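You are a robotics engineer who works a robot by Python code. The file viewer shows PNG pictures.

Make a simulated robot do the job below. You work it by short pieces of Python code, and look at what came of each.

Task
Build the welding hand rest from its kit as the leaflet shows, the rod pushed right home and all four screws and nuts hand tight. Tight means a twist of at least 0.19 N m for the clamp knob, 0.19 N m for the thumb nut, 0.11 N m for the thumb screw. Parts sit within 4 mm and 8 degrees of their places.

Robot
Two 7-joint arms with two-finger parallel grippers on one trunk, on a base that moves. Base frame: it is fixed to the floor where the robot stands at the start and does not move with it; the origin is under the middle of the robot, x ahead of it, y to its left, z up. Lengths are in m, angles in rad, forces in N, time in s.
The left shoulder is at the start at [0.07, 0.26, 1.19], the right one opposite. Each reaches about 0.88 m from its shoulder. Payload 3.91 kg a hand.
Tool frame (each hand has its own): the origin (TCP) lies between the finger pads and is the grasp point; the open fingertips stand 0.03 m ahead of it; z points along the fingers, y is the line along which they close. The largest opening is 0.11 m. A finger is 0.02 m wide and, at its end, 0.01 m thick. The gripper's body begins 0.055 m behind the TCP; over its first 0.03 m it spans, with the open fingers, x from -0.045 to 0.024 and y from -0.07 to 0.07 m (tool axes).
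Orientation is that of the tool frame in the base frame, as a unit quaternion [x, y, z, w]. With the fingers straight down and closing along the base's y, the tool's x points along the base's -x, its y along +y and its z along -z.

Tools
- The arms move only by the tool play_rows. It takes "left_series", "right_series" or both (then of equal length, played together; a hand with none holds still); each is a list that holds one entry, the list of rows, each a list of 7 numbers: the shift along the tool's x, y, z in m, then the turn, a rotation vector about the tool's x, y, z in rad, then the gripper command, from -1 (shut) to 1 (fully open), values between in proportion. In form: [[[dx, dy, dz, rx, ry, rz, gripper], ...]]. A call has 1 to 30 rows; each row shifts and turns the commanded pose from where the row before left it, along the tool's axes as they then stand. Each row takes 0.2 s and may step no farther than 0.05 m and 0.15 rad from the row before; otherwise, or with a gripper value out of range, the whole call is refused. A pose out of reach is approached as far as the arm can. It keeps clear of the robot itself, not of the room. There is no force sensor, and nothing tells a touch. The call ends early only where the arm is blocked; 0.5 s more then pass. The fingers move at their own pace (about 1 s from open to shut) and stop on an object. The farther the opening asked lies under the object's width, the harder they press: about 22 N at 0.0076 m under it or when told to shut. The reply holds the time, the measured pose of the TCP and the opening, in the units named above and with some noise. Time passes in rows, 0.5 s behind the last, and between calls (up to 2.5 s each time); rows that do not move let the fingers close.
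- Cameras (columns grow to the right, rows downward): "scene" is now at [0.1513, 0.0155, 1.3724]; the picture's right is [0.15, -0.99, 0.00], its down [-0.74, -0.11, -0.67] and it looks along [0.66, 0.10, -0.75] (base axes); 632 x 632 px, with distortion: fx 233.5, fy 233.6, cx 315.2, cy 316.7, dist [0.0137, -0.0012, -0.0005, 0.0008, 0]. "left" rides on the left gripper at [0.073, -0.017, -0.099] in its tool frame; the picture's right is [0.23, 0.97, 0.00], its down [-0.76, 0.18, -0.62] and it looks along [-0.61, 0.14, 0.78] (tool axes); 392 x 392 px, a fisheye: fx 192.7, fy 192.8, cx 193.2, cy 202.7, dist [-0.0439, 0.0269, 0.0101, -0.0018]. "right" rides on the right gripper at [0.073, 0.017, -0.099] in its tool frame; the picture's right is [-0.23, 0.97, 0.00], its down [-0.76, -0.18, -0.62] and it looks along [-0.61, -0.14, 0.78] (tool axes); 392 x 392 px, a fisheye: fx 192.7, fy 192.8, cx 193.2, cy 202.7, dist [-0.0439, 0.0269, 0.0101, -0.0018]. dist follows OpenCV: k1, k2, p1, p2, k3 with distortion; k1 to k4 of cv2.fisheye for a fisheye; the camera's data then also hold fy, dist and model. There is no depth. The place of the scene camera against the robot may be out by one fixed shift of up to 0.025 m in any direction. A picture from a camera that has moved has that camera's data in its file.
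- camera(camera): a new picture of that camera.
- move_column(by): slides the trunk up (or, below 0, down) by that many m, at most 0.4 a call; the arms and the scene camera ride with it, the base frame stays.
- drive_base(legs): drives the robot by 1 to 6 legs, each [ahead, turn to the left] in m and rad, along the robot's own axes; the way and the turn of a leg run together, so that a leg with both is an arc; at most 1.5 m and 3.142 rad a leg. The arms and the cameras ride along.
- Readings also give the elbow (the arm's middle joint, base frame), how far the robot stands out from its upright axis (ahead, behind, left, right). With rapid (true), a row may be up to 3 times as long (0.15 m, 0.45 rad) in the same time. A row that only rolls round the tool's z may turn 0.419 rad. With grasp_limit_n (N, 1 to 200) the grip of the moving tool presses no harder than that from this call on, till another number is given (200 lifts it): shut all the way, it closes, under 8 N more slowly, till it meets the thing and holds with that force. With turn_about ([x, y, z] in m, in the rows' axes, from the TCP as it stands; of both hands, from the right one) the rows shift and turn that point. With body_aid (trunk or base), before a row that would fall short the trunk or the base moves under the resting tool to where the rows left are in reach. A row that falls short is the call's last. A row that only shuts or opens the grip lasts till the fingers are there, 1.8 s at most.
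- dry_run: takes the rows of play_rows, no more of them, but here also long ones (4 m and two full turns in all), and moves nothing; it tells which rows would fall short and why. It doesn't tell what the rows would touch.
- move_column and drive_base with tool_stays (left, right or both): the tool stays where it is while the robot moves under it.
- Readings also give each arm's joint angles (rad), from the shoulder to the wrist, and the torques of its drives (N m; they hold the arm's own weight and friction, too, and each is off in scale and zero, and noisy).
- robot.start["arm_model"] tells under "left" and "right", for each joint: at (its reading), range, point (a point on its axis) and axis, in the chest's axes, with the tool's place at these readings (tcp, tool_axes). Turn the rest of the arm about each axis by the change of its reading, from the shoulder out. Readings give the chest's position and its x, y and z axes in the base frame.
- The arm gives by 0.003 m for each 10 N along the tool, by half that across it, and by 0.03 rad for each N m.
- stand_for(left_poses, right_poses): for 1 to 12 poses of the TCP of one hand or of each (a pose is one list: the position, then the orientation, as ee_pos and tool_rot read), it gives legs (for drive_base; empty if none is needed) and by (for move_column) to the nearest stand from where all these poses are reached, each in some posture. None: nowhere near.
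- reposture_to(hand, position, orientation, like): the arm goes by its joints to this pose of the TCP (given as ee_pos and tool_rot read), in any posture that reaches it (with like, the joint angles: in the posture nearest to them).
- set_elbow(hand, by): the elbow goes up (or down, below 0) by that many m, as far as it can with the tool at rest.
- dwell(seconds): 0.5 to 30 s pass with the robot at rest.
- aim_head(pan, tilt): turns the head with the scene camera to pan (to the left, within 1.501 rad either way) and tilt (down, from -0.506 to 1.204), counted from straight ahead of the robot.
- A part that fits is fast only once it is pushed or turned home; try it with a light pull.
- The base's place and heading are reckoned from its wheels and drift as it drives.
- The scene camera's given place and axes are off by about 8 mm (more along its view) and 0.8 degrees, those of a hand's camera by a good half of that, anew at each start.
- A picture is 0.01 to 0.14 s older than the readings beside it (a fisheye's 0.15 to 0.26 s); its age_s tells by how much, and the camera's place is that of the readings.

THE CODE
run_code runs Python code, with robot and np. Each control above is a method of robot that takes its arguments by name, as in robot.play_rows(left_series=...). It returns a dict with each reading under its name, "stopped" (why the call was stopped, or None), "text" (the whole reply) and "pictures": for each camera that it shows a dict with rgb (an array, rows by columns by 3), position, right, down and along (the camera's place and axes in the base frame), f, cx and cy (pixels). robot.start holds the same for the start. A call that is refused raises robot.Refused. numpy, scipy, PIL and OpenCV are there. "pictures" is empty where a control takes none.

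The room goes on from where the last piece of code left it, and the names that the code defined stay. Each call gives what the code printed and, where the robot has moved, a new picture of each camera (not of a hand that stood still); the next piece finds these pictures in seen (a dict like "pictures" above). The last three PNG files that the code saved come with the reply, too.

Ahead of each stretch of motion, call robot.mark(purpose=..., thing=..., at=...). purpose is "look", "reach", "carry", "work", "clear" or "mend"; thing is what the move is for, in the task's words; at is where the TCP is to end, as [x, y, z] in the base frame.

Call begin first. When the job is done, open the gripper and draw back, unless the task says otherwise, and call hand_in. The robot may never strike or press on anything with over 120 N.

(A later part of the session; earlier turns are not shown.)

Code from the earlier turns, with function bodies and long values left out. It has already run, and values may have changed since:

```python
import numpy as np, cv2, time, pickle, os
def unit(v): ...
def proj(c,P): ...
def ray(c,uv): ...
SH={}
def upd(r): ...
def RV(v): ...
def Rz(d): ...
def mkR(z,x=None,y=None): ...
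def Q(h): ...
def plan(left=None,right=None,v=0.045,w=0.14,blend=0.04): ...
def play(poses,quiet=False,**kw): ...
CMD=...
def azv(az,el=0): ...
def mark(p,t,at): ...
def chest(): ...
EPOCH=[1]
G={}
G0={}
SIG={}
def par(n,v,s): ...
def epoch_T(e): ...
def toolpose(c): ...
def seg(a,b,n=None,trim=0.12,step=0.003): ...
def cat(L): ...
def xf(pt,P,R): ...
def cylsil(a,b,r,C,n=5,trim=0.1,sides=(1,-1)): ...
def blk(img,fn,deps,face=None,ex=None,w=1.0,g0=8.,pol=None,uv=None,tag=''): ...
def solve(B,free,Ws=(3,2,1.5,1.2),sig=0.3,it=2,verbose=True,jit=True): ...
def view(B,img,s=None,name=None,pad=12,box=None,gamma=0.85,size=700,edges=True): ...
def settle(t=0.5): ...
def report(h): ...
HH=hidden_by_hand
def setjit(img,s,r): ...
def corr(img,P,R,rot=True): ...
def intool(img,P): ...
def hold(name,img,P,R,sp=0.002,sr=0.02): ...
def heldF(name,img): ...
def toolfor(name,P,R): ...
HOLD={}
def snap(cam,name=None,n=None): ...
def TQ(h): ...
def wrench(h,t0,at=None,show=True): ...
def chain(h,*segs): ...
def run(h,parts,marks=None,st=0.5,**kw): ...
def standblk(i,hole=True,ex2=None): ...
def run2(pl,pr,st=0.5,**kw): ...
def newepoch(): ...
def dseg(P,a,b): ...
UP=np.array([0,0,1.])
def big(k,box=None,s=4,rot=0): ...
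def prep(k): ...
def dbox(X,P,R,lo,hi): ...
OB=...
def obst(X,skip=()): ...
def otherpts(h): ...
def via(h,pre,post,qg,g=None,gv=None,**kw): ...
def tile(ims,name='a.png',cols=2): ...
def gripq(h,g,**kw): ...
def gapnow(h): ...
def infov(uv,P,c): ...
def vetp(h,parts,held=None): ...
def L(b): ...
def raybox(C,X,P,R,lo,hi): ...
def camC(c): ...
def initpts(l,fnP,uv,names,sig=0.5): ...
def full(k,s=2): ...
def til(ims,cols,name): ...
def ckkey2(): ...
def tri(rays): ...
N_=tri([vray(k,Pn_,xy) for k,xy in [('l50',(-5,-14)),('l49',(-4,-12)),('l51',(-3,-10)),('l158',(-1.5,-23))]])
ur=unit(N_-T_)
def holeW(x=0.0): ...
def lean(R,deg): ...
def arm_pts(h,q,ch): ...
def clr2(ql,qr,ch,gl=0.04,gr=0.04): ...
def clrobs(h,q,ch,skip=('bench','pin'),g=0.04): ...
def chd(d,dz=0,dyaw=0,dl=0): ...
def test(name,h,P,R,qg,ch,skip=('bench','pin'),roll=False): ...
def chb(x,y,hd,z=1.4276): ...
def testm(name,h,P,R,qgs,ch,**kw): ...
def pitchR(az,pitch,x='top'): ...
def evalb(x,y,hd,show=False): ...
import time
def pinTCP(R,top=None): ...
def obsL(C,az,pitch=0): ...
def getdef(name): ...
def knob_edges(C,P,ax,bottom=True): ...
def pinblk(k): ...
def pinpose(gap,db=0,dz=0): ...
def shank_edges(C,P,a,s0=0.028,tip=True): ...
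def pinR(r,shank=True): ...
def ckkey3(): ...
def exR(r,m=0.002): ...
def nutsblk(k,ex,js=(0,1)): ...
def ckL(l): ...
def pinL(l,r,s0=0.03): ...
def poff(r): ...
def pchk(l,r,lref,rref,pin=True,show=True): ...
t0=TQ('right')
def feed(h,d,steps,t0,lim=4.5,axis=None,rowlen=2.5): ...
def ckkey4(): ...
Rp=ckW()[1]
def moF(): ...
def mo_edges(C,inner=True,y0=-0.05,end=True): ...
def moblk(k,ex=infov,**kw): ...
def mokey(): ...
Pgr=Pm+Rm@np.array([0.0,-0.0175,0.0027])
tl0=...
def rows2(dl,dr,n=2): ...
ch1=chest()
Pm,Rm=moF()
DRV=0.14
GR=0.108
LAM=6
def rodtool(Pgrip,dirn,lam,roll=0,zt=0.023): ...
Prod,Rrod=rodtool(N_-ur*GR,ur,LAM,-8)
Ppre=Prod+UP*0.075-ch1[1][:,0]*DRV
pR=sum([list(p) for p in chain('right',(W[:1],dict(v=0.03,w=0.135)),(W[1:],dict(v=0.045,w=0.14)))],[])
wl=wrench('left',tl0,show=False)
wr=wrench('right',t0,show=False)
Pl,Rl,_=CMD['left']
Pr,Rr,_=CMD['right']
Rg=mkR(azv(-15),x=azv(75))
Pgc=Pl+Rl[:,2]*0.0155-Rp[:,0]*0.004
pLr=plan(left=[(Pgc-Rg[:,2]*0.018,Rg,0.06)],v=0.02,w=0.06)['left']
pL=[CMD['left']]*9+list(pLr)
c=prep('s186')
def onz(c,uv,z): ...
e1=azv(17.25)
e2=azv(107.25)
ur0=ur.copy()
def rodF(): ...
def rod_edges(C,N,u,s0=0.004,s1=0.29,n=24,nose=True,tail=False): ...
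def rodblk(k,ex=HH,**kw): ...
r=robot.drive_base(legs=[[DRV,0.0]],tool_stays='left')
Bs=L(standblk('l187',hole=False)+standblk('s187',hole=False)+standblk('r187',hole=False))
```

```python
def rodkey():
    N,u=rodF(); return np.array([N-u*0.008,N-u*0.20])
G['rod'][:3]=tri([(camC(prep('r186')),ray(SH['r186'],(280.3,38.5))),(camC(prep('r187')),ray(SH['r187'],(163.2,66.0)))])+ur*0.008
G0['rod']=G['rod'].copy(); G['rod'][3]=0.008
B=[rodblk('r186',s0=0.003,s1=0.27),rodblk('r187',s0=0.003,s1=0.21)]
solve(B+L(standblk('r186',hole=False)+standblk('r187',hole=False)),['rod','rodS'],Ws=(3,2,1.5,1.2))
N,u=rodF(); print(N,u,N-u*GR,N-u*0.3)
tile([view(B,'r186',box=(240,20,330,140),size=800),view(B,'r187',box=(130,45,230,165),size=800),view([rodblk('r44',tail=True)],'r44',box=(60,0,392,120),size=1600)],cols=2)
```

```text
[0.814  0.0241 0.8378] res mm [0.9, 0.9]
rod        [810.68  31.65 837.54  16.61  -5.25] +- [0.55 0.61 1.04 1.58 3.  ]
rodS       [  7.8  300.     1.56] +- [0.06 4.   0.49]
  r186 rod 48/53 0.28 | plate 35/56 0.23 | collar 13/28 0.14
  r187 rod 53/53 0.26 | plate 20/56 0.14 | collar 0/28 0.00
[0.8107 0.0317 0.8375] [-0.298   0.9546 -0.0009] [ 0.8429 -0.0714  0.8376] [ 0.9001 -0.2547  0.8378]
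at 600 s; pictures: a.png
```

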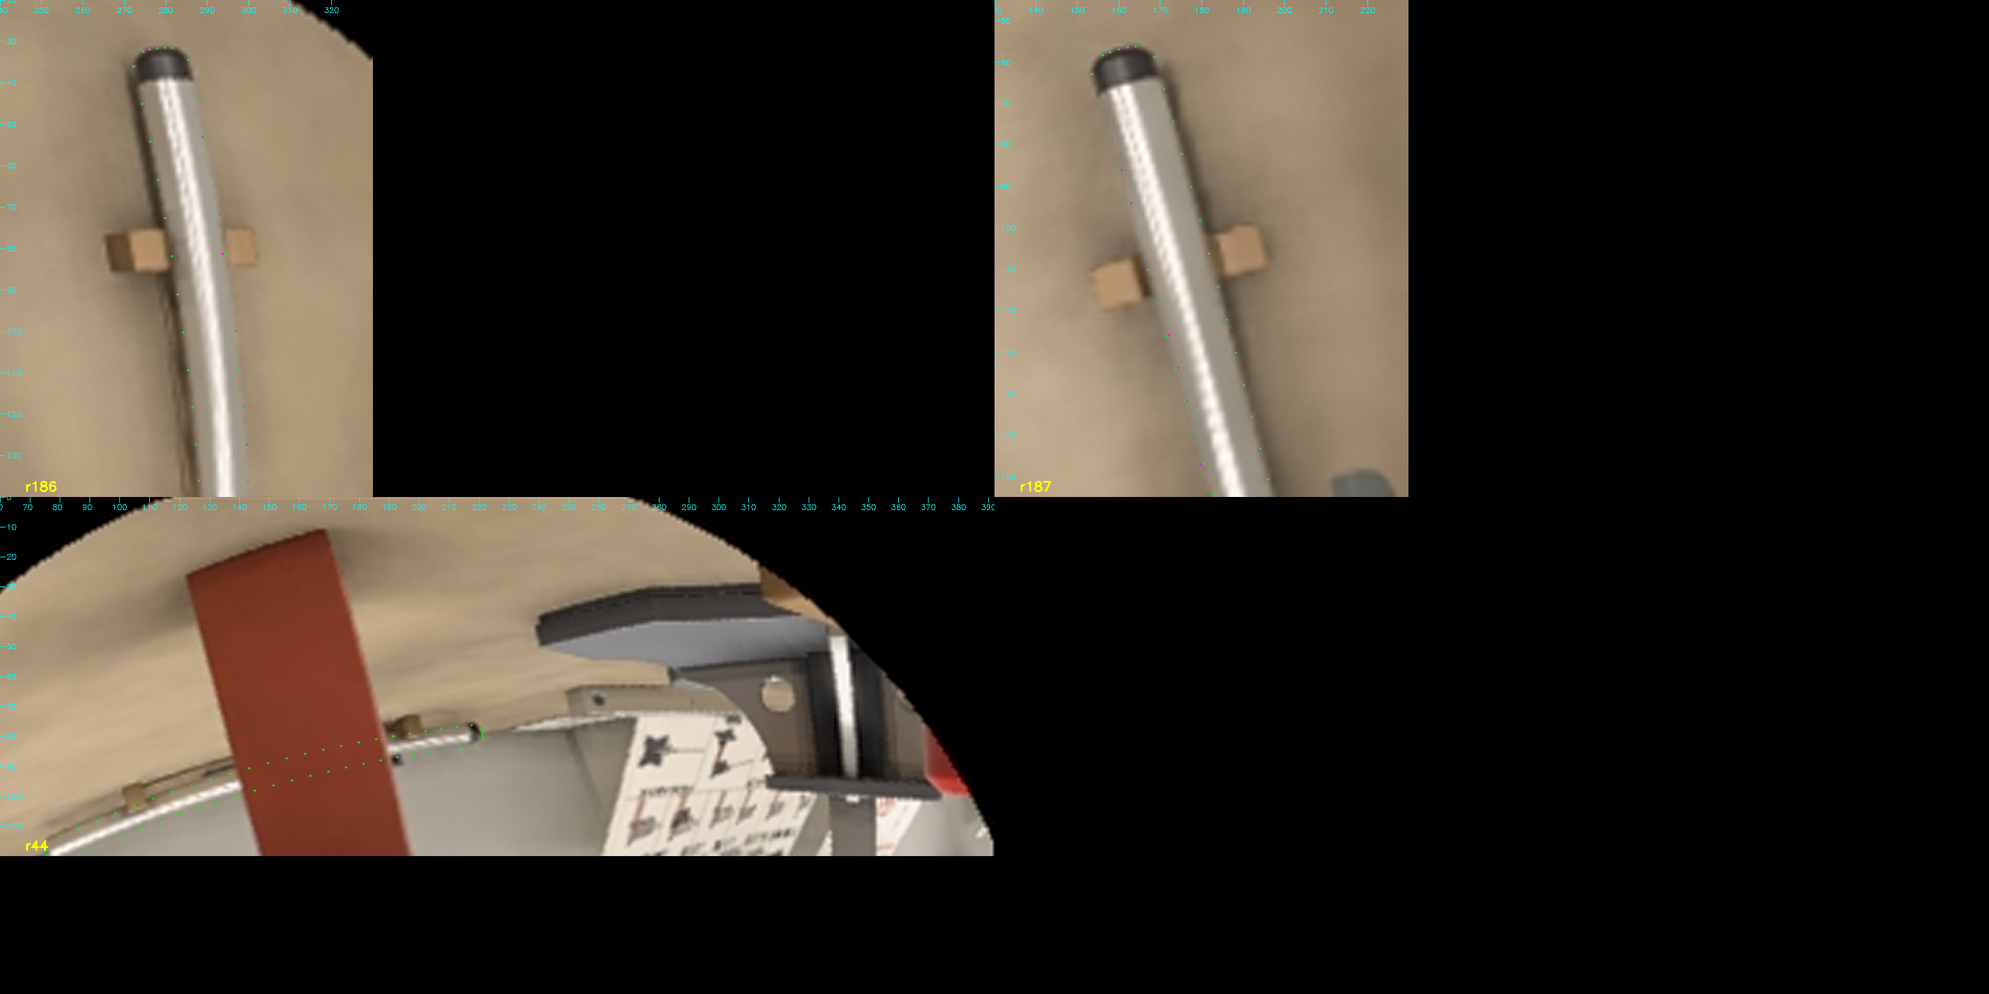

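```python
Pg=N-u*GR
Prod,Rrod=rodtool(Pg,u,LAM,-8,zt=0.022)
Pq,Rq=corr('r187',Prod,Rrod); print(Pq-Prod,Pq-CMD['right'][0])
pl=plan(right=[(Pq+UP*0.03,Rq,0.03,0.015),(Pq,Rq,0.03)],v=0.02)['right']
if vetp('right',[pl]):
    t0=TQ('right')
    run('right',[pl],{0:('reach','rod',Pq)})
    wrench('right',t0)
    snap('right','r188'); setjit('r188',0.002,0.002); G['j_r188']=G['j_r187'].copy()
    B=[rodblk('r188',s0=0.003,s1=0.16)]; solve(B,[]); prep('r188')
    print(intool('r188',Pg)*1000,intool('r188',N)*1000,G['j_r188'])
    tile([view(B,'r188',box=(100,0,280,240),size=900)])
```

```text
[ 0.0017 -0.0001  0.0005] [ 0.0017  0.001  -0.0749]
5 rows dry ok | end [ 1.04  0.53 -1.6   0.67 -0.87  0.01 -2.91] min margin 0.09 clr [ 0.03  0.01 -0.01 -0.03 -0.03]
right P [ 0.8433 -0.0741  0.8597] err mm [ 0.9  0.6 -0.1] (read [ 0.2 -0.   0.3] ) rot err deg [ 0.11 -0.03 -0.22] gap 0.0308 
   q [ 1.07  0.53 -1.7   0.69 -0.83  0.06 -2.84] tq [23.76  4.79  4.2   0.26  0.35  0.18  0.1 ]
   push N [ 0.5 -0.6 -2.9] Nm [ 0.08  0.04 -0.11] dtq [ 0.62  0.32 -2.14 -0.61 -0.07 -0.07  0.13]
  r188 rod 51/53 0.29
[-0.0741 -0.6944 22.8592] [107.3282  -0.9195  34.2036] [0.0006 0.0006 0.     0.0007 0.0001 0.0013]
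at 602 s; pictures: scene, right, a.png
```

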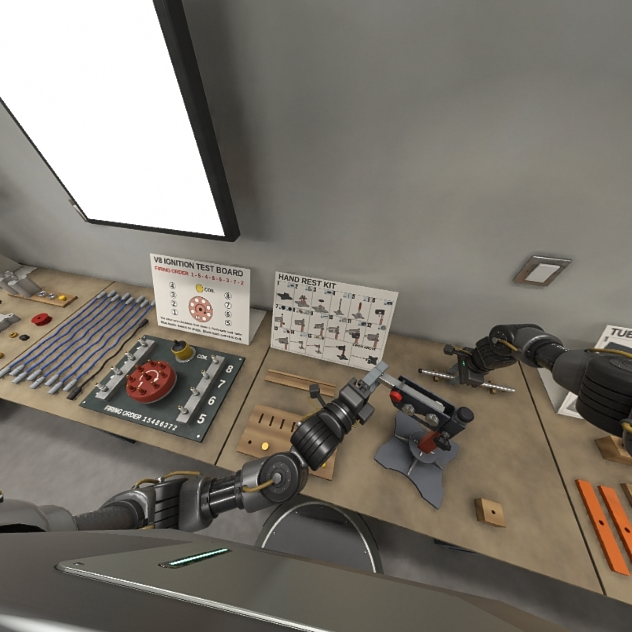

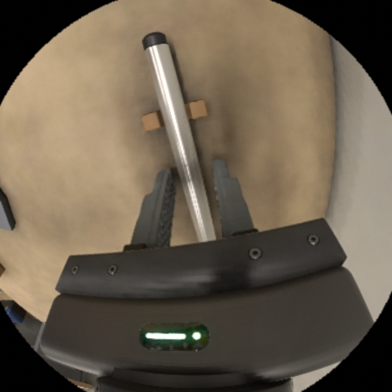

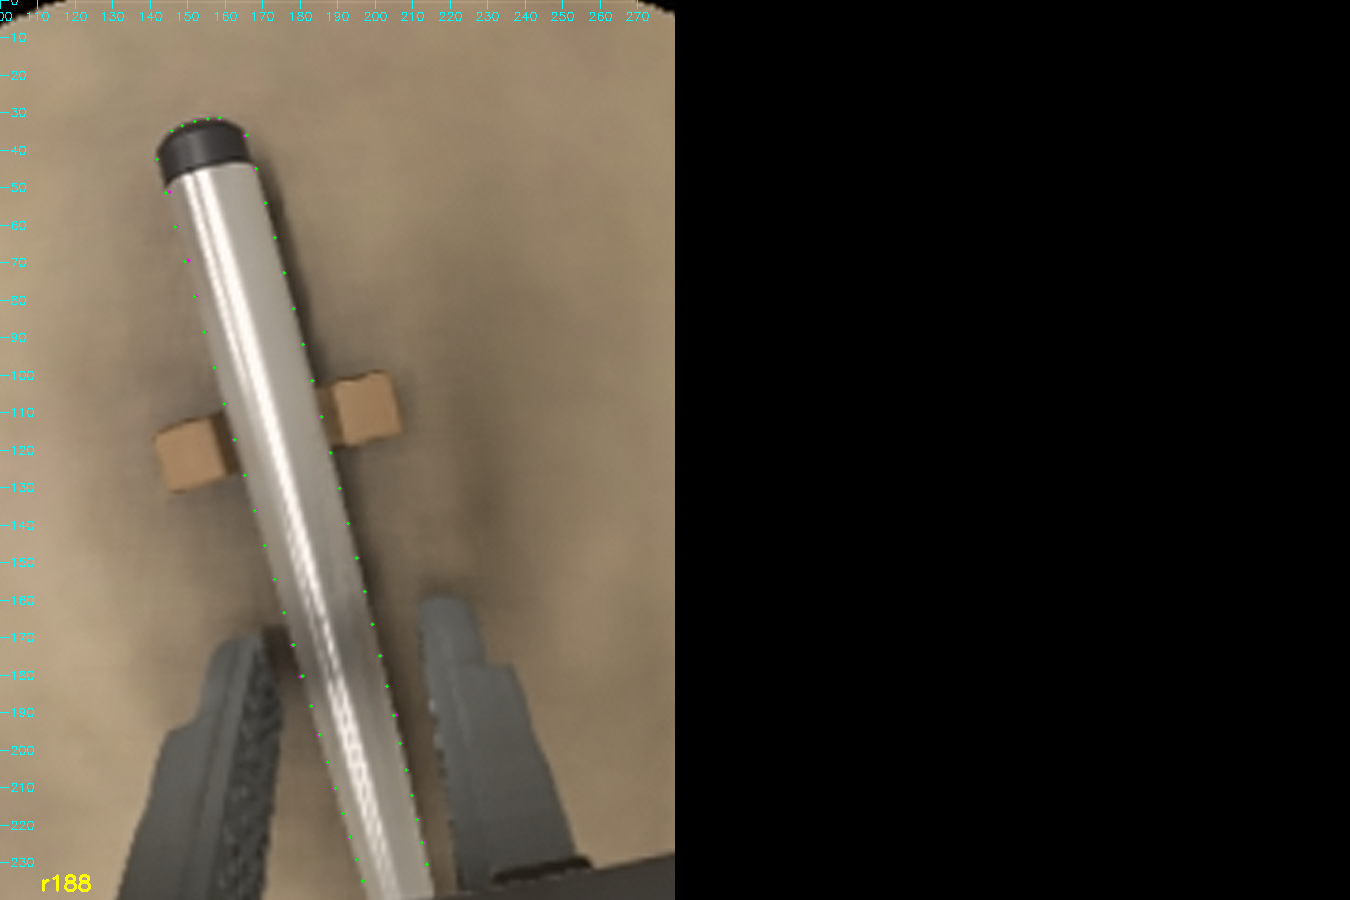

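```python
gripq('right',0.0); settle(); report('right')
trod=TQ('right')
snap('right','r189'); setjit('r189',0.002,0.002); G['j_r189']=G['j_r188'].copy()
hold('hrod','r188',N,mkR(u,x=UP),sp=0.001,sr=0.01); G['hrod'][1]=0; G0['hrod'][1]=0
def heldrod(r):
    P,R=heldF('hrod',r); return P,R[:,2]
def rodH(k,r=None,ex=HH,**kw):
    r=r or k
    return blk(k,lambda c:rod_edges(camC(c),*heldrod(r),**kw),('hrod','rodS','j_'+r),ex=ex,tag='rod',g0=6.0)
SIG['hrod']=np.array([0.001,0.001,0.0015,0.0001,0.012,0.008])
B=[rodH('r189',s0=0.003,s1=0.09)]; solve(B,['hrod'],jit=False)
l='l187'
G0['mo']=G['mo'].copy(); SIG['mo']=np.array([0.006,0.002,0.002,0.012,0.01,0.03])
SIG['moS']=np.array([0.0002,0.0002]); G0['moS']=G['moS'].copy()
print(proj(prep(l),mokey()))
tile([view(B,'r189',box=(100,0,280,240),size=800),view([moblk(l)],l,box=(160,150,230,240),size=800)])
```

```text
right P [ 0.8432 -0.075   0.8589] err mm [ 0.9 -0.3 -0.9] (read [-0.1 -1.8  0.9] ) rot err deg [-0.   -0.14 -0.11] gap 0.015 
   q [ 1.06  0.53 -1.69  0.7  -0.83  0.06 -2.84] tq [24.08  3.71  4.14 -0.32  0.55  0.21 -0.01]
hrod       [107.96   0.01  35.5   -0.    -5.4    1.04] +- [0.19 0.11 0.67 0.1  9.81 1.79]
  r189 rod 53/53 0.32
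[[187.4944 154.8964]
 [207.1632 159.0419]
 [207.6436 170.5665]
 [186.1599 166.1541]]
at 603 s; pictures: scene, right, a.png
```

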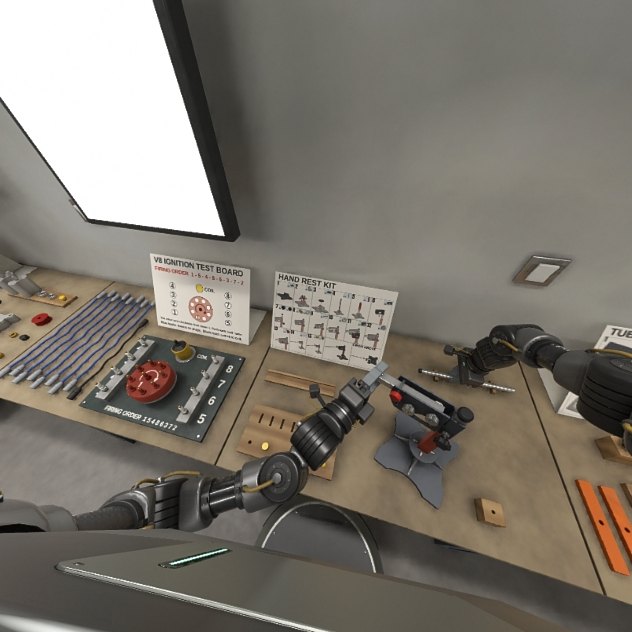

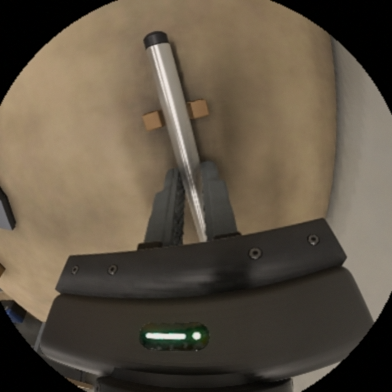

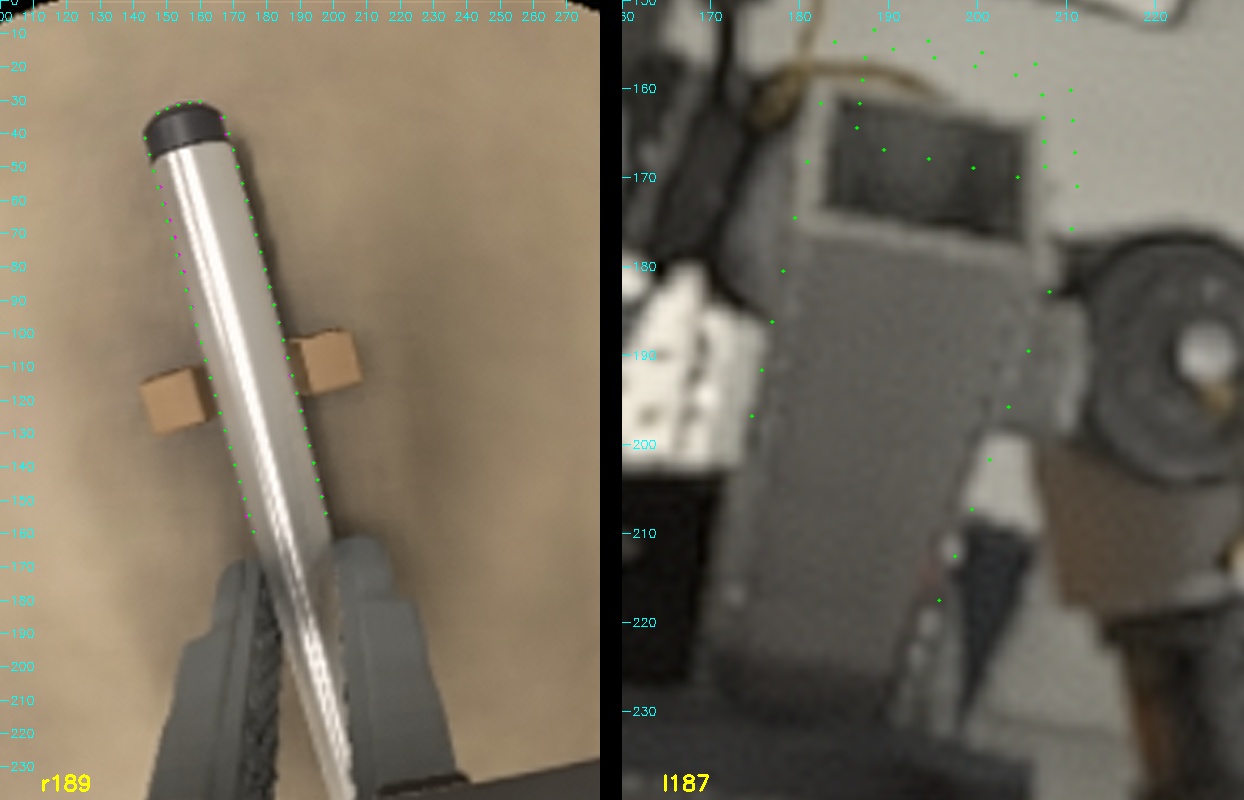

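```python
G['mo'][5]=0; G0['mo'][5]=0.0; SIG['mo'][5]=0.012
initpts(l,mokey,[(183.5,161.3),(205.5,164.2),(205.3,177.0),(182.5,173.3)],['mo'])
B=[moblk(l)]; solve(B,['mo'],jit=False); Pm,Rm=moF(); print(Pm,Rm)
Pgr=Pm+Rm@np.array([0.0,-0.0184,0.0032]); print('boss in left tool',intool(l,Pgr)*1000)
def rodpose(gap,roll=0,da=0,dz=0):
    Pm,Rm=moF(); d=-Rm[:,1]; x=RV(d*np.radians(roll))@Rm[:,2]
    Rr=mkR(d,x=x); Rt=Rr@Rz(8*SG)
    return toolfor('hrod',Pm-d*gap+Rm[:,0]*da+Rm[:,2]*dz,Rt)
for SG in (1,-1):
    P,R=rodpose(0.012); print(SG,P,R[:,2])
tile([view(B,l,box=(160,150,230,240),size=700)])
```

```text
init res px [ 0.8 -0.8 -0.6  0.3 -0.2  0.5  0.1 -0. ]
Traceback (most recent call last):
  File "code387", line 3, in <module>
    B=[moblk(l)]; solve(B,['mo'],jit=False); Pm,Rm=moF(); print(Pm,Rm)
                  ~~~~~^^^^^^^^^^^^^^^^^^^^
ValueError: operands could not be broadcast together with shapes (40,2) (44,2)
at 603 s; pictures: none, as the robot has not moved
```

```python
def mo_edges(c,inner=True,y0=-0.05,end=True):
    P,R=moF(); h,hi=G['moS']; sx=np.sign(c[0]); sz=np.sign(c[2]); E=[]; h0=0.012
    if abs(c[0])>h0 and abs(c[2])>h0: cs=[(sx,-sz),(-sx,sz)]
    elif abs(c[2])>h0: cs=[(1,sz),(-1,sz)]
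    else: cs=[(sx,1),(sx,-1)]
    for x,z in cs:
        if z>0 and abs(c[0])>abs(c[2]): E+=[seg([x*h,y0,z*h],[x*h,-0.028,z*h],4,0.04),seg([x*h,-0.009,z*h],[x*h,-0.001,z*h],2,0.04)]
        else: E.append(seg([x*h,y0,z*h],[x*h,0,z*h],8,0.04))
    if end:
        vis=c[1]>0
        for s in (1,-1):
            if (vis and (s!=sx or abs(c[0])<h0)) or (not vis and s==sx and abs(c[0])>h0): E.append(seg([s*h,0,-h],[s*h,0,h],4,0.15))
            if (vis and (s!=sz or abs(c[2])<h0)) or (not vis and s==sz and abs(c[2])>h0): E.append(seg([-h,0,s*h],[h,0,s*h],4,0.15))
        if vis and inner:
            for s in (1,-1): E+=[seg([s*hi,0,-hi],[s*hi,0,hi],4,0.15),seg([-hi,0,s*hi],[hi,0,s*hi],4,0.15)]
    return xf(cat(E),P,R)
def moblk(k,ex=infov,**kw):
    P,R=moF(); c0=(camC(prep(k))-P)@R
    return blk(k,lambda c:mo_edges(c0,**kw),('mo','moS'),ex=ex,tag='mouth',g0=5.0)
B=[moblk(l)]; solve(B,['mo'],jit=False); Pm,Rm=moF(); print(Pm,Rm)
Pgr=Pm+Rm@np.array([0.0,-0.0184,0.0032]); print('boss in left tool',intool(l,Pgr)*1000)
def rodpose(gap,roll=0,da=0,dz=0):
    Pm,Rm=moF(); d=-Rm[:,1]; x=RV(d*np.radians(roll))@Rm[:,2]
    return toolfor('hrod',Pm-d*gap+Rm[:,0]*da+Rm[:,2]*dz,mkR(d,x=x))
for ro in (0,8,16):
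    P,R=rodpose(0.012,ro); print(ro,P,R[:,2]); testm('ins','right',P,R,[[1.65,-0.14,-2.0,1.3,-1.18,0.18,2.0]],chest())
tile([view(B,l,box=(160,150,230,240),size=700)])
```

```text
mo         [ 570.73  157.36 1083.79   15.28   -6.1    -3.58] +- [0.51 0.45 0.1  3.61 7.61 7.68]
  l187 mouth 38/42 0.41
[0.5707 0.1574 1.0838] [[ 0.9945  0.1046 -0.0057]
 [-0.1045  0.9945  0.0045]
 [ 0.0061 -0.0039  1.    ]]
boss in left tool [-0.33   -2.0219 17.3465]
0 [0.5869 0.2797 1.1064] [-0.1447 -0.0997 -0.9844]
  ins            [ 1.67 -0.19 -2.    1.18 -1.26  0.42  1.88] m 0.21 e 0.000 elbow [0.59 0.08 1.44] in chest [ 0.44 -0.16  0.02] obs 0.128
8 [0.5836 0.28   1.1067] [-0.0071 -0.1142 -0.9934]
  ins            [ 1.69 -0.22 -2.    1.27 -1.28  0.29  1.99] m 0.19 e 0.000 elbow [0.59 0.08 1.45] in chest [ 0.43 -0.15  0.03] obs 0.129
16 [0.5804 0.2803 1.1064] [ 0.1304 -0.1286 -0.9831]
  ins            [ 1.71 -0.26 -2.02  1.33 -1.31  0.17  2.09] m 0.14 e 0.000 elbow [0.58 0.1  1.46] in chest [ 0.43 -0.14  0.04] obs 0.128
at 603 s; pictures: a.png
```

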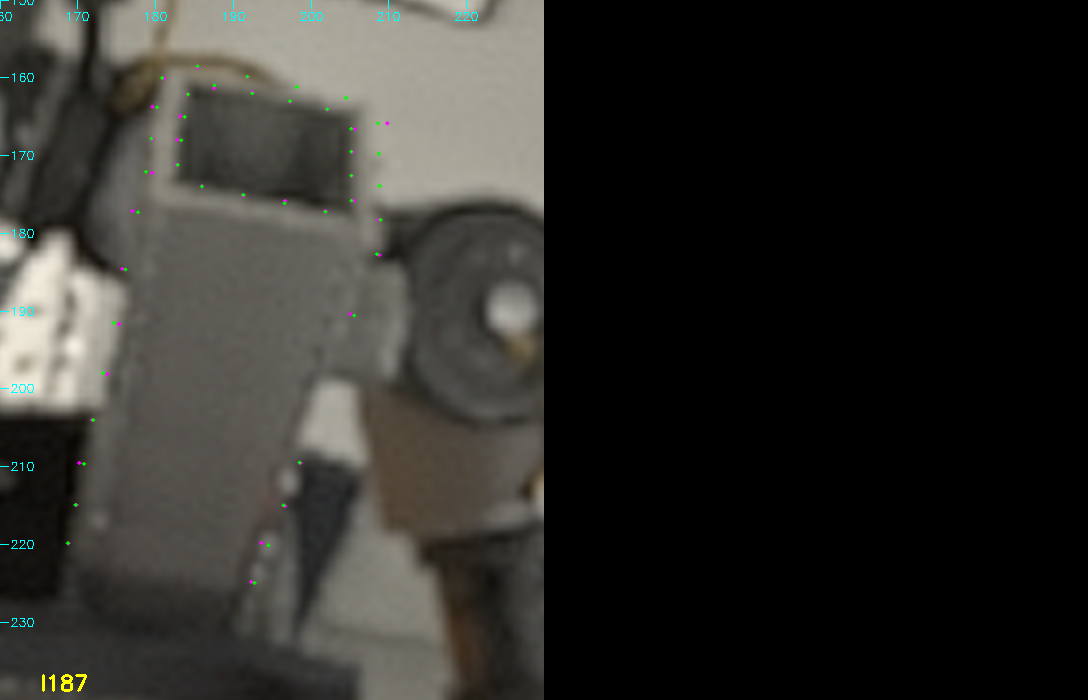

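```python
def tocmd(P,R):
    Re,te=epoch_T(EPOCH[0]); return Re.T@(np.array(P)-te),Re.T@R
OB['wall']=lambda X: 0.93-X@azv(17.25)
OB['tube']=lambda X: dbox(X,*moF(),np.array([-0.010,-0.16,-0.010]),np.array([0.010,0.0,0.016]))
OB['cap']=lambda X: dseg(X,[0.5553,-0.0323,1.10],[0.5553,-0.0323,1.118])-0.017
a_r=RV(G['hrod'][3:])@HOLD['hrod'][:,2]
heldr=np.array([G['hrod'][:3]-a_r*s for s in np.linspace(0,0.3,11)])
Ph,Rh=tocmd(*rodpose(0.013,4))
Pc,Rc_,_=CMD['right']
A_,ra_=arm_pts('left',Q('left'),chest())
oth=np.vstack([otherpts('right'),A_[10:]+UP*0.04])
pre=[(Pc+UP*0.04,Rc_,0.0,0.02)]
post=[(Ph+UP*0.03+Rm[:,0]*0.004,Rh,0.0,0.015),(Ph,Rh,0.0)]
t_=time.time()
W=via('right',pre,post,[1.68,-0.2,-2.0,1.25,-1.27,0.35,1.95],g=0.02,need=0.05,held=heldr,other=oth,nv=3,init=[(0.79,-0.05,1.04),(0.72,0.08,1.16),(0.63,0.22,1.17)],mm=0.25)
print(time.time()-t_)
parts=chain('right',(W[:1],dict(v=0.015,w=0.135)),(W[1:-1],dict(v=0.035,w=0.135)),(W[-1:],dict(v=0.015,w=0.135)))
vetp('right',parts,heldr)
pl=sum([list(p) for p in parts],[])
for P,R,g in pl[::3]: print(np.round(P,3),'nose',np.round(P+R@heldr[0],3),'tail',np.round(P+R@heldr[-1],3))
```

```text
[ 1.12  0.62 -1.66  0.88 -0.91 -0.02 -2.79] m 0.22 clr 0.006 [ 0.842 -0.075  0.9  ] [ 0.1   0.14 -0.99]
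   [ 1.26  0.66 -1.67  1.11 -1.05 -0.04 -2.29] m 0.41 clr 0.078 [ 0.83  -0.042  0.97 ] [ 0.06  0.14 -0.99]
   [ 1.41  0.67 -1.7   1.28 -1.17  0.01 -1.74] m 0.30 clr 0.060 [ 0.812 -0.01   1.041] [ 0.02  0.16 -0.99]
   [ 1.56  0.61 -1.73  1.36 -1.24  0.17 -1.12] m 0.23 clr 0.049 [0.788 0.039 1.109] [-0.06  0.2  -0.98]
   [ 1.67  0.51 -1.77  1.4  -1.26  0.3  -0.48] m 0.20 clr 0.063 [0.759 0.093 1.162] [-0.13  0.21 -0.97]
   [ 1.73  0.39 -1.79  1.44 -1.26  0.28  0.13] m 0.20 clr 0.046 [0.729 0.145 1.182] [-0.1   0.17 -0.98]
   [ 1.75  0.23 -1.83  1.45 -1.26  0.24  0.72] m 0.21 clr 0.084 [0.692 0.197 1.176] [-0.05  0.11 -0.99]
   [ 1.75  0.03 -1.91  1.36 -1.26  0.3   1.32] m 0.21 clr 0.078 [0.646 0.243 1.157] [-0.06  0.01 -1.  ]
   [ 1.75 -0.2  -2.01  1.22 -1.26  0.43  1.93] m 0.20 clr 0.018 [0.594 0.282 1.137] [-0.08 -0.11 -0.99]
24.67515730857849
37 rows dry ok | end [ 1.61 -0.19 -1.87  1.14 -1.4   0.26  1.84] min margin 0.03 clr [-0.03 -0.01  0.    0.01  0.02  0.04  0.07  0.07  0.07  0.06  0.05  0.05  0.05  0.05  0.04  0.03  0.06  0.06  0.05  0.05  0.05  0.06  0.09  0.08  0.08  0.08
  0.08  0.08  0.06  0.04  0.02  0.01  0.02  0.02  0.01  0.01  0.01]
[ 0.842 -0.075  0.866] nose [0.813 0.032 0.842] tail [ 0.901 -0.254  0.845]
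[ 0.842 -0.075  0.9  ] nose [0.813 0.032 0.876] tail [ 0.901 -0.254  0.878]
[ 0.831 -0.045  0.965] nose [0.832 0.067 0.945] tail [ 0.834 -0.233  0.936]
[ 0.812 -0.01   1.04 ] nose [0.853 0.095 1.022] tail [ 0.742 -0.184  1.008]
[0.793 0.03  1.097] nose [0.866 0.113 1.074] tail [ 0.66  -0.105  1.075]
[0.771 0.072 1.144] nose [0.866 0.123 1.108] tail [ 0.597 -0.005  1.144]
[0.745 0.117 1.175] nose [0.848 0.127 1.128] tail [0.556 0.111 1.195]
[0.716 0.165 1.182] nose [0.813 0.132 1.133] tail [0.539 0.233 1.204]
[0.681 0.209 1.172] nose [0.757 0.138 1.126] tail [0.544 0.34  1.188]
[0.645 0.244 1.156] nose [0.686 0.145 1.117] tail [0.568 0.418 1.16 ]
[0.607 0.272 1.141] nose [0.608 0.162 1.114] tail [0.601 0.462 1.125]
[0.593 0.282 1.132] nose [0.579 0.171 1.109] tail [0.612 0.47  1.108]
[0.59  0.282 1.107] nose [0.576 0.172 1.084] tail [0.609 0.47  1.083]
at 603 s; pictures: scene
```

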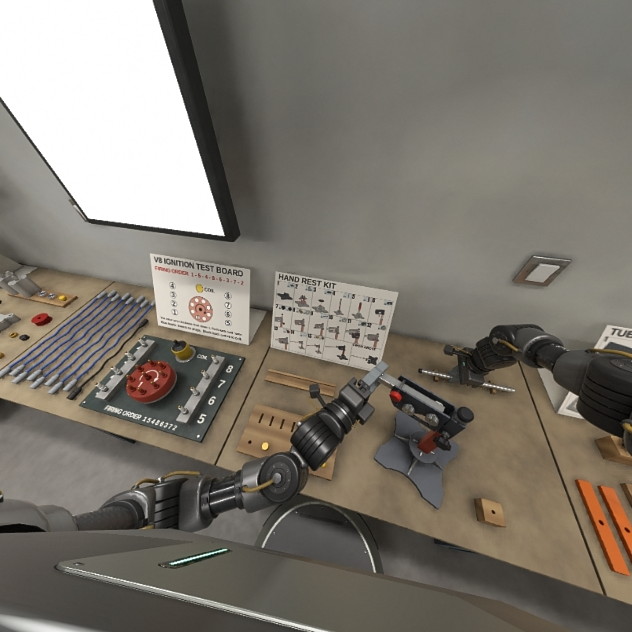

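```python
Pc,Rc_,_=CMD['right']
pl=plan(right=[(Pc+UP*0.04,Rc_,0.0)],v=0.015)['right']
run('right',[pl],{0:('carry','rod',Ph)})
wrench('right',trod)
snap('right','r190'); setjit('r190',0.002,0.002); G['j_r190']=G['j_r189'].copy()
h0=G['hrod'].copy(); SIG['hrod']=np.array([0.001,0.001,0.004,0.0001,0.04,0.008])
B=[rodH('r190',s0=0.003,s1=0.09)]; solve(B,['hrod'],jit=False); print(G['hrod']-h0)
tile([view(B,'r190',box=(100,0,280,240),size=800)])
```

```text
right P [ 0.843  -0.0752  0.8988] err mm [ 0.6 -0.5 -1. ] (read [ 1.2 -1.1  0. ] ) rot err deg [ 0.07 -0.12 -0.21] gap 0.015 
   q [ 1.17  0.62 -1.8   0.91 -0.83  0.05 -2.7 ] tq [24.01  4.11  5.07 -0.79  0.47  0.12  0.03]
   push N [-0.2 -0.7  2.4] Nm [-0.01  0.   -0.04] dtq [-0.07  0.4   0.93 -0.47 -0.08 -0.09  0.04]
hrod       [107.57  -0.    33.95   0.     1.01  -0.94] +- [ 0.21  0.13  0.9   0.1  17.17  2.43]
  r190 rod 53/53 0.18
[-0.0004 -0.     -0.0016  0.      0.0064 -0.002 ]
at 605 s; pictures: scene, right, a.png
```

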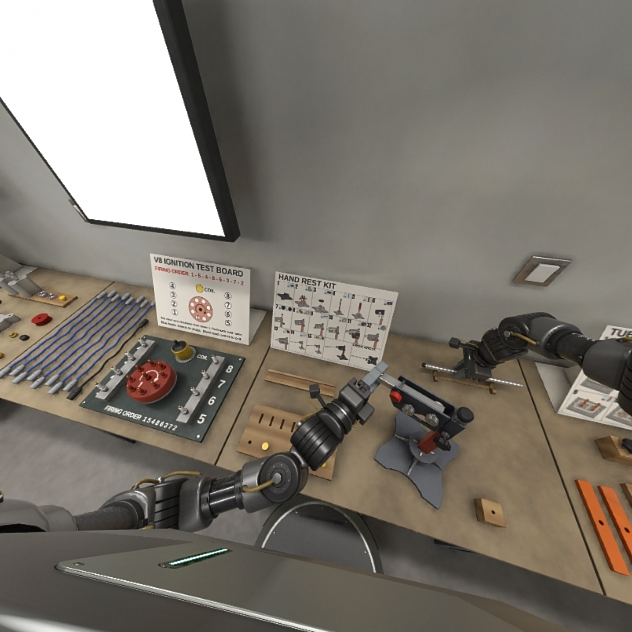

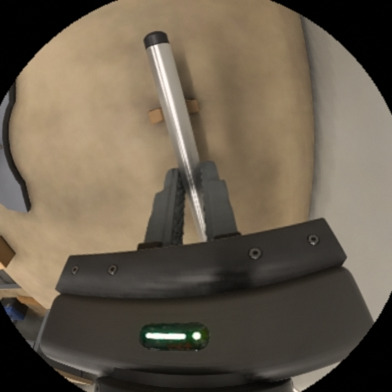

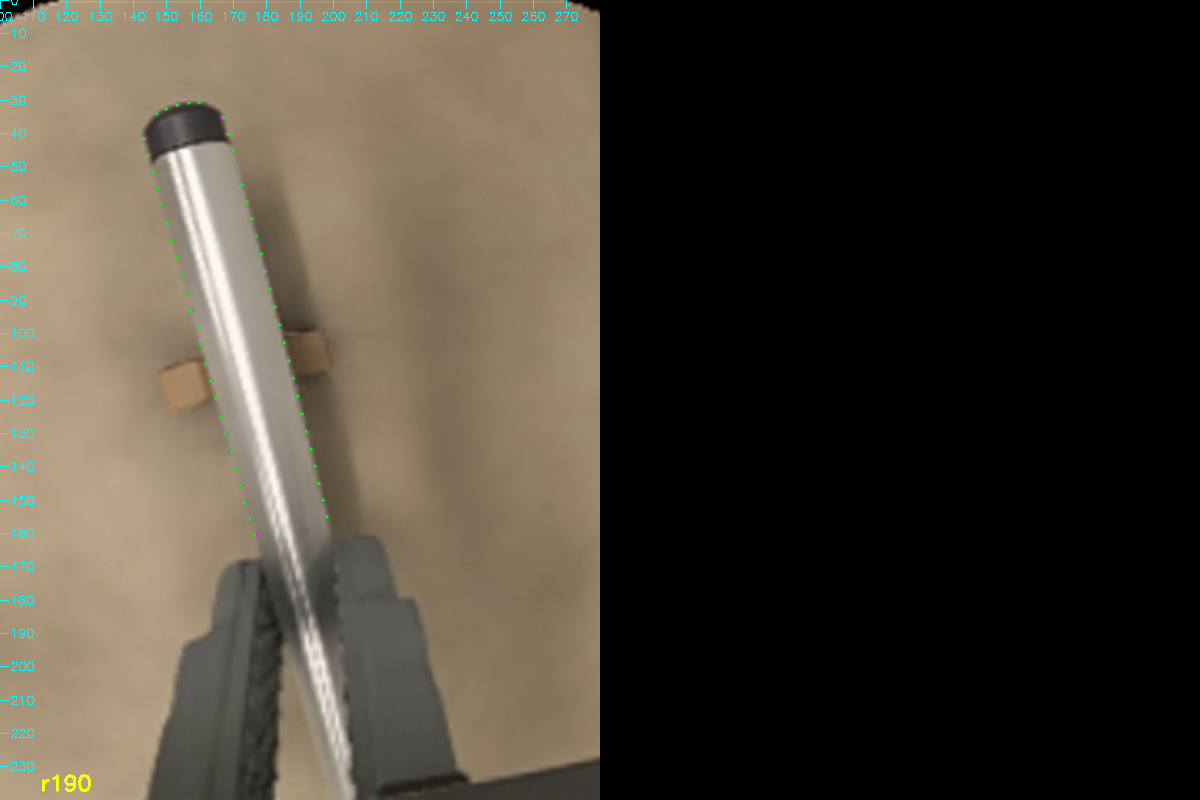

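```python
G['hrod'][:]=(G['hrod']+h0)/2; G['hrod'][4]=-0.002; G0['hrod']=G['hrod'].copy()
Ph,Rh=tocmd(*rodpose(0.012,3))
Pc,Rc_,_=CMD['right']
OBs=dict(OB)
OB['capx']=lambda X: dseg(X,[0.556,-0.032,1.10],[0.560,0.02,1.11])-0.055
post=[(Ph+UP*0.02+Rm[:,0]*0.010+Rm[:,1]*0.008,Rh,0.0,0.012),(Ph,Rh,0.0)]
W=via('right',[],post,[1.68,-0.2,-2.0,1.25,-1.27,0.35,1.95],g=0.02,need=0.05,held=heldr,other=oth,nv=3,init=[(0.80,-0.03,1.06),(0.75,0.10,1.17),(0.66,0.23,1.16)],mm=0.25,da=UP)
OB.clear();OB.update(OBs)
parts=chain('right',(W[:-1],dict(v=0.035,w=0.135)),(W[-1:],dict(v=0.012,w=0.135)))
vetp('right',parts,heldr)
pl=sum([list(p) for p in parts],[])
dense=np.array([G['hrod'][:3]-a_r*s for s in np.linspace(0,0.3,31)])
for P,R,g in pl[::2]:
    X=P+dense@R.T; print(np.round(P,3),'nose',np.round(X[0],3),'tail',np.round(X[-1],3),'clr %.3f'%(obst(X,('bench',)).min()-0.008),'left %.3f'%(np.linalg.norm(X[:,None]-oth[None],axis=2).min()-0.008))
```

```text
[ 1.17  0.61 -1.81  0.91 -0.84  0.05 -2.7 ] m 0.30 clr 0.006 [ 0.842 -0.075  0.9  ] [ 0.1   0.14 -0.99]
   [ 1.37  0.68 -1.79  1.15 -1.06  0.13 -2.12] m 0.40 clr 0.075 [ 0.82  -0.043  1.001] [-0.03  0.18 -0.98]
   [ 1.56  0.68 -1.81  1.32 -1.23  0.23 -1.54] m 0.24 clr 0.057 [ 0.797 -0.015  1.094] [-0.1   0.18 -0.98]
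   [ 1.73  0.58 -1.88  1.37 -1.28  0.34 -0.96] m 0.18 clr 0.047 [0.784 0.034 1.166] [-0.12  0.15 -0.98]
   [ 1.83  0.41 -1.94  1.35 -1.28  0.39 -0.37] m 0.19 clr 0.052 [0.772 0.098 1.206] [-0.07  0.11 -0.99]
   [ 1.83  0.24 -1.93  1.33 -1.28  0.32  0.24] m 0.19 clr 0.068 [0.745 0.165 1.201] [-0.    0.06 -1.  ]
   [ 1.77  0.08 -1.92  1.29 -1.28  0.25  0.83] m 0.19 clr 0.103 [0.702 0.224 1.172] [ 0.03  0.03 -1.  ]
   [ 1.74 -0.07 -1.95  1.23 -1.28  0.3   1.36] m 0.19 clr 0.089 [0.652 0.263 1.145] [-0.01 -0.03 -1.  ]
   [ 1.72 -0.22 -2.01  1.14 -1.28  0.43  1.87] m 0.18 clr 0.022 [0.601 0.288 1.126] [-0.09 -0.1  -0.99]
31 rows dry ok | end [ 1.6  -0.18 -1.84  1.14 -1.42  0.25  1.83] min margin 0.03 clr [0.02 0.04 0.07 0.08 0.07 0.06 0.06 0.05 0.05 0.05 0.05 0.05 0.05 0.05 0.06 0.06 0.06 0.08 0.09 0.1  0.1  0.1  0.09 0.09 0.08 0.05 0.03 0.02 0.02 0.02 0.01]
[ 0.84  -0.07   0.913] nose [0.816 0.038 0.891] tail [ 0.888 -0.253  0.888] clr 0.124 left 0.288
[ 0.829 -0.053  0.965] nose [0.827 0.059 0.949] tail [ 0.835 -0.24   0.93 ] clr 0.106 left 0.265
[ 0.814 -0.037  1.025] nose [0.837 0.073 1.009] tail [ 0.771 -0.219  0.992] clr 0.098 left 0.256
[ 0.8   -0.019  1.082] nose [0.847 0.081 1.06 ] tail [ 0.711 -0.186  1.059] clr 0.089 left 0.250
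[0.79  0.006 1.132] nose [0.859 0.091 1.103] tail [ 0.66  -0.133  1.122] clr 0.075 left 0.224
[0.783 0.04  1.171] nose [0.87  0.103 1.135] tail [ 0.622 -0.062  1.173] clr 0.059 left 0.176
[0.776 0.077 1.197] nose [0.876 0.114 1.157] tail [0.595 0.021 1.205] clr 0.052 left 0.120
[0.766 0.116 1.207] nose [0.872 0.123 1.167] tail [0.576 0.108 1.215] clr 0.053 left 0.078
[0.751 0.153 1.203] nose [0.855 0.132 1.166] tail [0.565 0.196 1.207] clr 0.066 left 0.067
[0.729 0.19  1.19 ] nose [0.825 0.141 1.155] tail [0.561 0.28  1.189] clr 0.085 left 0.096
[0.703 0.223 1.173] nose [0.783 0.149 1.138] tail [0.565 0.353 1.17 ] clr 0.102 left 0.114
[0.674 0.248 1.156] nose [0.731 0.156 1.122] tail [0.575 0.41  1.153] clr 0.123 left 0.120
[0.645 0.266 1.143] nose [0.675 0.162 1.111] tail [0.591 0.449 1.135] clr 0.085 left 0.082
[0.616 0.281 1.131] nose [0.617 0.171 1.105] tail [0.61  0.47  1.115] clr 0.032 left 0.037
[0.601 0.288 1.126] nose [0.587 0.178 1.104] tail [0.62  0.476 1.104] clr 0.015 left 0.032
[0.59  0.281 1.106] nose [0.576 0.171 1.084] tail [0.609 0.469 1.084] clr 0.006 left 0.036
at 605 s; pictures: scene
```

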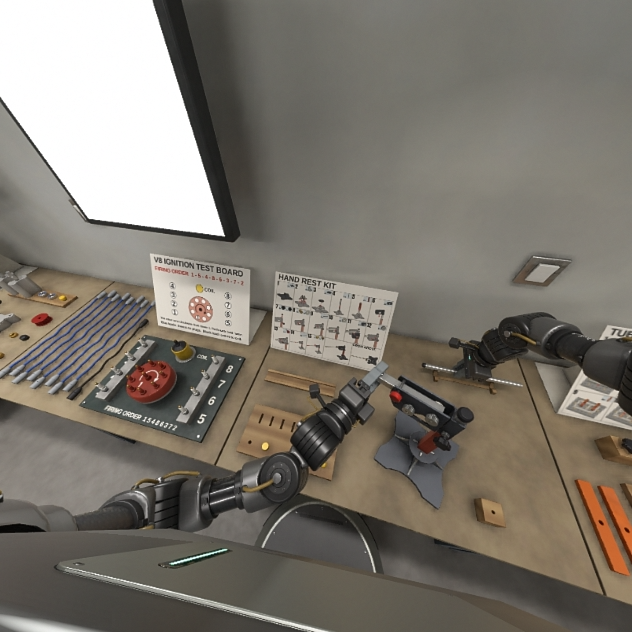

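```python
run('right',parts,{0:('carry','rod',Ph)})
snap('left','l191');snap('right','r191');snap('scene','s191')
report('left')
til([big('l191',(130,60,260,230),5),big('r191',(100,0,260,120),7)],2,'a.png')
```

```text
right P [0.5884 0.2795 1.1067] err mm [-1.7 -1.3  0.5] (read [-2.8 -1.   0.9] ) rot err deg [0.28 0.04 0.15] gap 0.015 
   q [ 1.68 -0.19 -2.    1.22 -1.25  0.36  1.92] tq [25.17  0.97  5.85 -2.05 -0.15  0.3   0.02]
left P [0.5547 0.1461 1.0888] err mm [-0.2  1.  -0.1] (read [-0.9 -0.6 -0.8] ) rot err deg [ 0.04  0.01 -0.03] gap 0.0599 
   q [ 0.12  0.16 -1.16  1.89  0.5  -0.28 -1.52] tq [ 7.95 -2.71  3.39  9.16  0.06  0.82 -0.05]
at 613 s; pictures: scene, right
```

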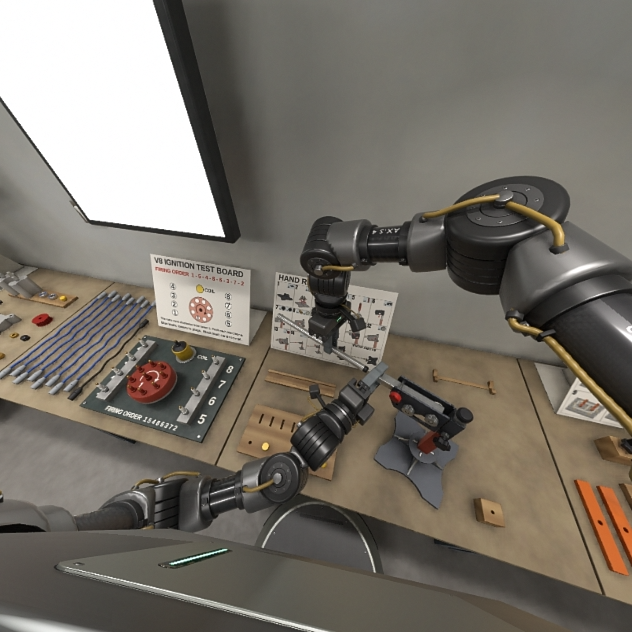

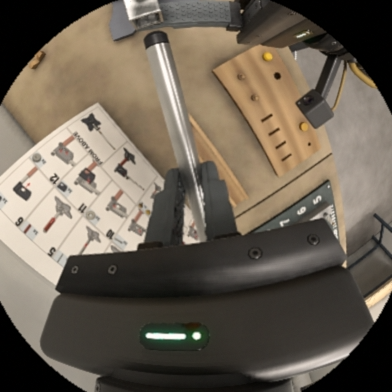

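```python
Pl,Rl,_=CMD['left']
mark('work','arm tube',Pl-UP*0.002)
play({'left':[(Pl-UP*0.001,Rl,0.045),(Pl-UP*0.002,Rl,0.032)]},quiet=True)
tl0=TQ('left')
gripq('left',0.0); settle(); wrench('left',tl0); report('left')
snap('left','l192');snap('right','r192')
til([big('l192',(150,60,250,230),4)],1,'a.png'); til([big('r192',(110,0,210,80),8)],1,'b.png')
```

```text
push N [ 1.1 -0.1 -1.2] Nm [ 0.01 -0.01  0.03] dtq [-0.56 -0.17  0.14 -0.67  0.05 -0.23 -0.01]
left P [0.5551 0.1455 1.0873] err mm [0.3 0.4 0.4] (read [-0.5 -1.2  1.6] ) rot err deg [-0.23 -0.17 -0.23] gap 0.0267 
   q [ 0.12  0.16 -1.16  1.88  0.5  -0.27 -1.51] tq [ 7.2  -2.33  3.45  8.75  0.14  0.64 -0.07]
at 615 s; pictures: scene, left, a.png, b.png
```

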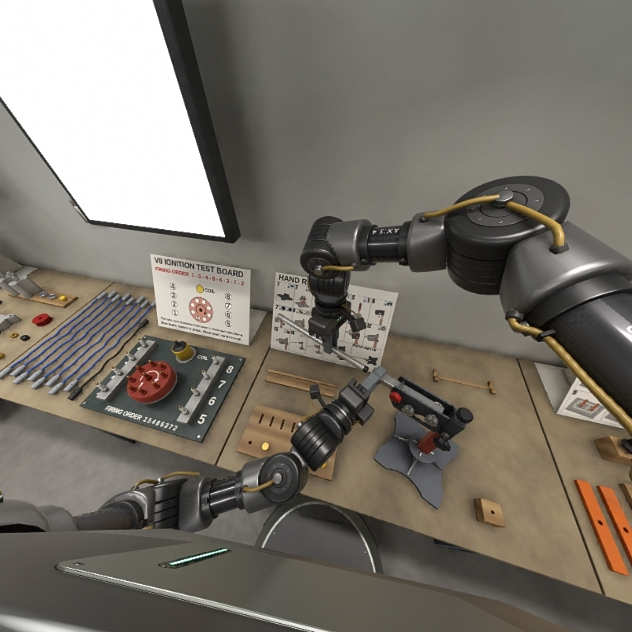

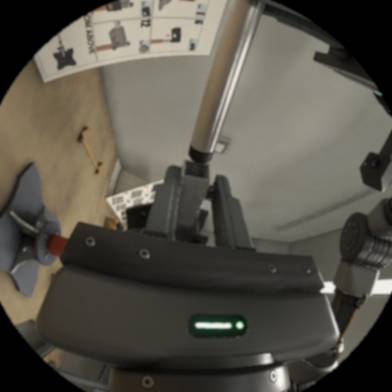

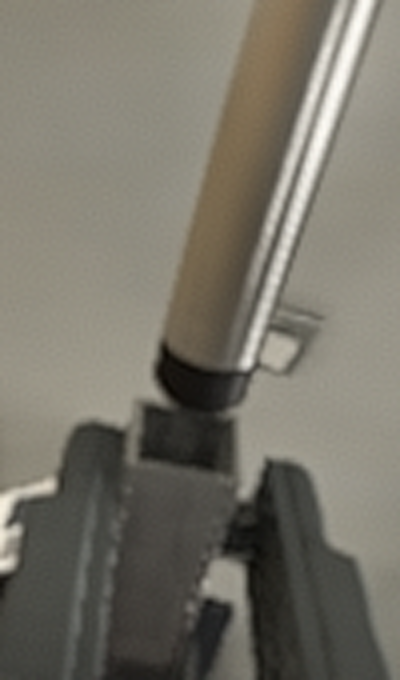

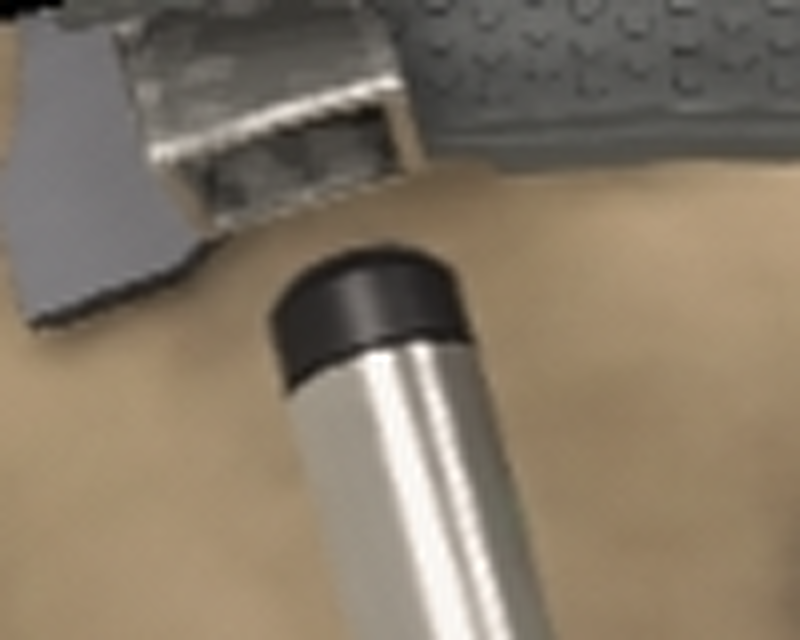

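```python
l,r='l192','r192'
setjit(l,0.0015,0.002);setjit(r,0.003,0.004); G['j_'+l]=G['j_l187'].copy()
def mokey2():
    P,R=moF(); h=G['moS'][0]; return P+np.array([[h,0,h],[-h,0,h],[h,0,-h],[-h,0,-h]])@R.T
G0['mo']=G['mo'].copy()
initpts(l,mokey,[(184.6,161.0),(206.5,163.8),(206.0,177.0),(183.5,173.0)],['mo'])
initpts(r,mokey2,[(128.3,19.5),(159.8,8.5),(136.1,28.9),(163.3,20.8)],['j_'+r])
def exrod(r,m=0.001):
    def ex(uv,P,c):
        N,u=heldrod(r); C=camC(c); out=np.zeros(len(P),bool)
        for i,p in enumerate(P):
            t=np.linspace(0,1,200)[:,None]; X=C+(p-C)*t; s=(N-X)@u; d=np.linalg.norm(X-N+np.outer(s,u),axis=1)
            out[i]=np.any((s>-m)&(s<0.3)&(d<0.008+m))
        return out|infov(uv,P,c)
    return ex
def exfing(l,h='left',m=0.001):
    def ex(uv,P,c):
        Pt,Rt=toolpose(SH[l]); C=camC(c); g=SH[l]['ST'][h+'_finger_gap']/2; o=np.zeros(len(P),bool); A=np.array
        for s in (1,-1):
            for lo,hi in ((A([-0.010,g,0.0]),A([0.010,g+0.011,0.030])),(A([-0.012,g,-0.06]),A([0.012,g+0.019,0.008]))):
                lo=lo-m; hi=hi+m
                if s<0: lo[1],hi[1]=-hi[1],-lo[1]
                o|=raybox(C,P,Pt,Rt,lo,hi)
        return o
    return ex
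def eor(*fs): return lambda uv,P,c: np.any([f(uv,P,c) for f in fs],axis=0)
def roff(r):
    N,u=heldrod(r); Pm,Rm=moF(); o=(N-Pm)@Rm*1000
    print('nose from mouth (a,b,z)',np.round(o,2),'tilt a,z',np.round(np.degrees((u@Rm)[[0,2]]),2),'jit',np.round(G['j_'+r]*1000,1)); return o
def rchk(l,r,nose=True,s0=0.003,free=('mo','hrod'),Ws=(3,2,1.5,1.2)):
    exl=eor(exrod(r),exfing(l)); 
    B=[moblk(l,ex=exl),moblk(r,ex=exl,y0=-0.012),rodH(r,s0=s0,s1=0.09,nose=nose),rodH(l,r,ex=infov,s0=s0,s1=0.085,nose=nose)]
    solve(B,list(free),Ws=Ws); prep(l);prep(r); o=roff(r)
    tile([view(B,l,box=(160,60,250,230),size=900),view(B,r,box=(110,0,210,100),size=800)])
    return o
SIG['hrod']=np.array([0.0005,0.0005,0.002,0.0001,0.02,0.005]); SIG['mo']=np.array([0.002,0.002,0.002,0.008,0.01,0.012])
roff(r)
o=rchk(l,r)
```

```text
init res px [ 0.5 -0.9 -0.6  0.5  0.1  0.4 -0.1 -0. ]
init res px [-0.2 -0.6  0.8  0.8 -0.8 -0.1  0.  -0. ]
nose from mouth (a,b,z) [-2.17 14.2   3.86] tilt a,z [ 0.27 -0.76] jit [ 0.2  3.5  2.6 -0.3 -2.2 -1.5]
mo         [ 572.05  154.75 1083.56   14.41   -1.05    5.7 ] +- [1.16 1.16 1.13 4.77 6.27 7.79]
hrod       [107.77   0.06  34.03  -0.     6.68   2.37] +- [0.15 0.08 0.42 0.1  4.2  1.27]
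  l192 mouth 27/38 0.52 | rod 36/53 0.41
  r192 mouth 38/44 0.52 | rod 53/53 0.23
nose from mouth (a,b,z) [-2.42 14.72  4.4 ] tilt a,z [-0.49  0.35] jit [ 0.8  1.5  2.5 -1.2 -0.6 -0.1]
at 615 s; pictures: a.png
```

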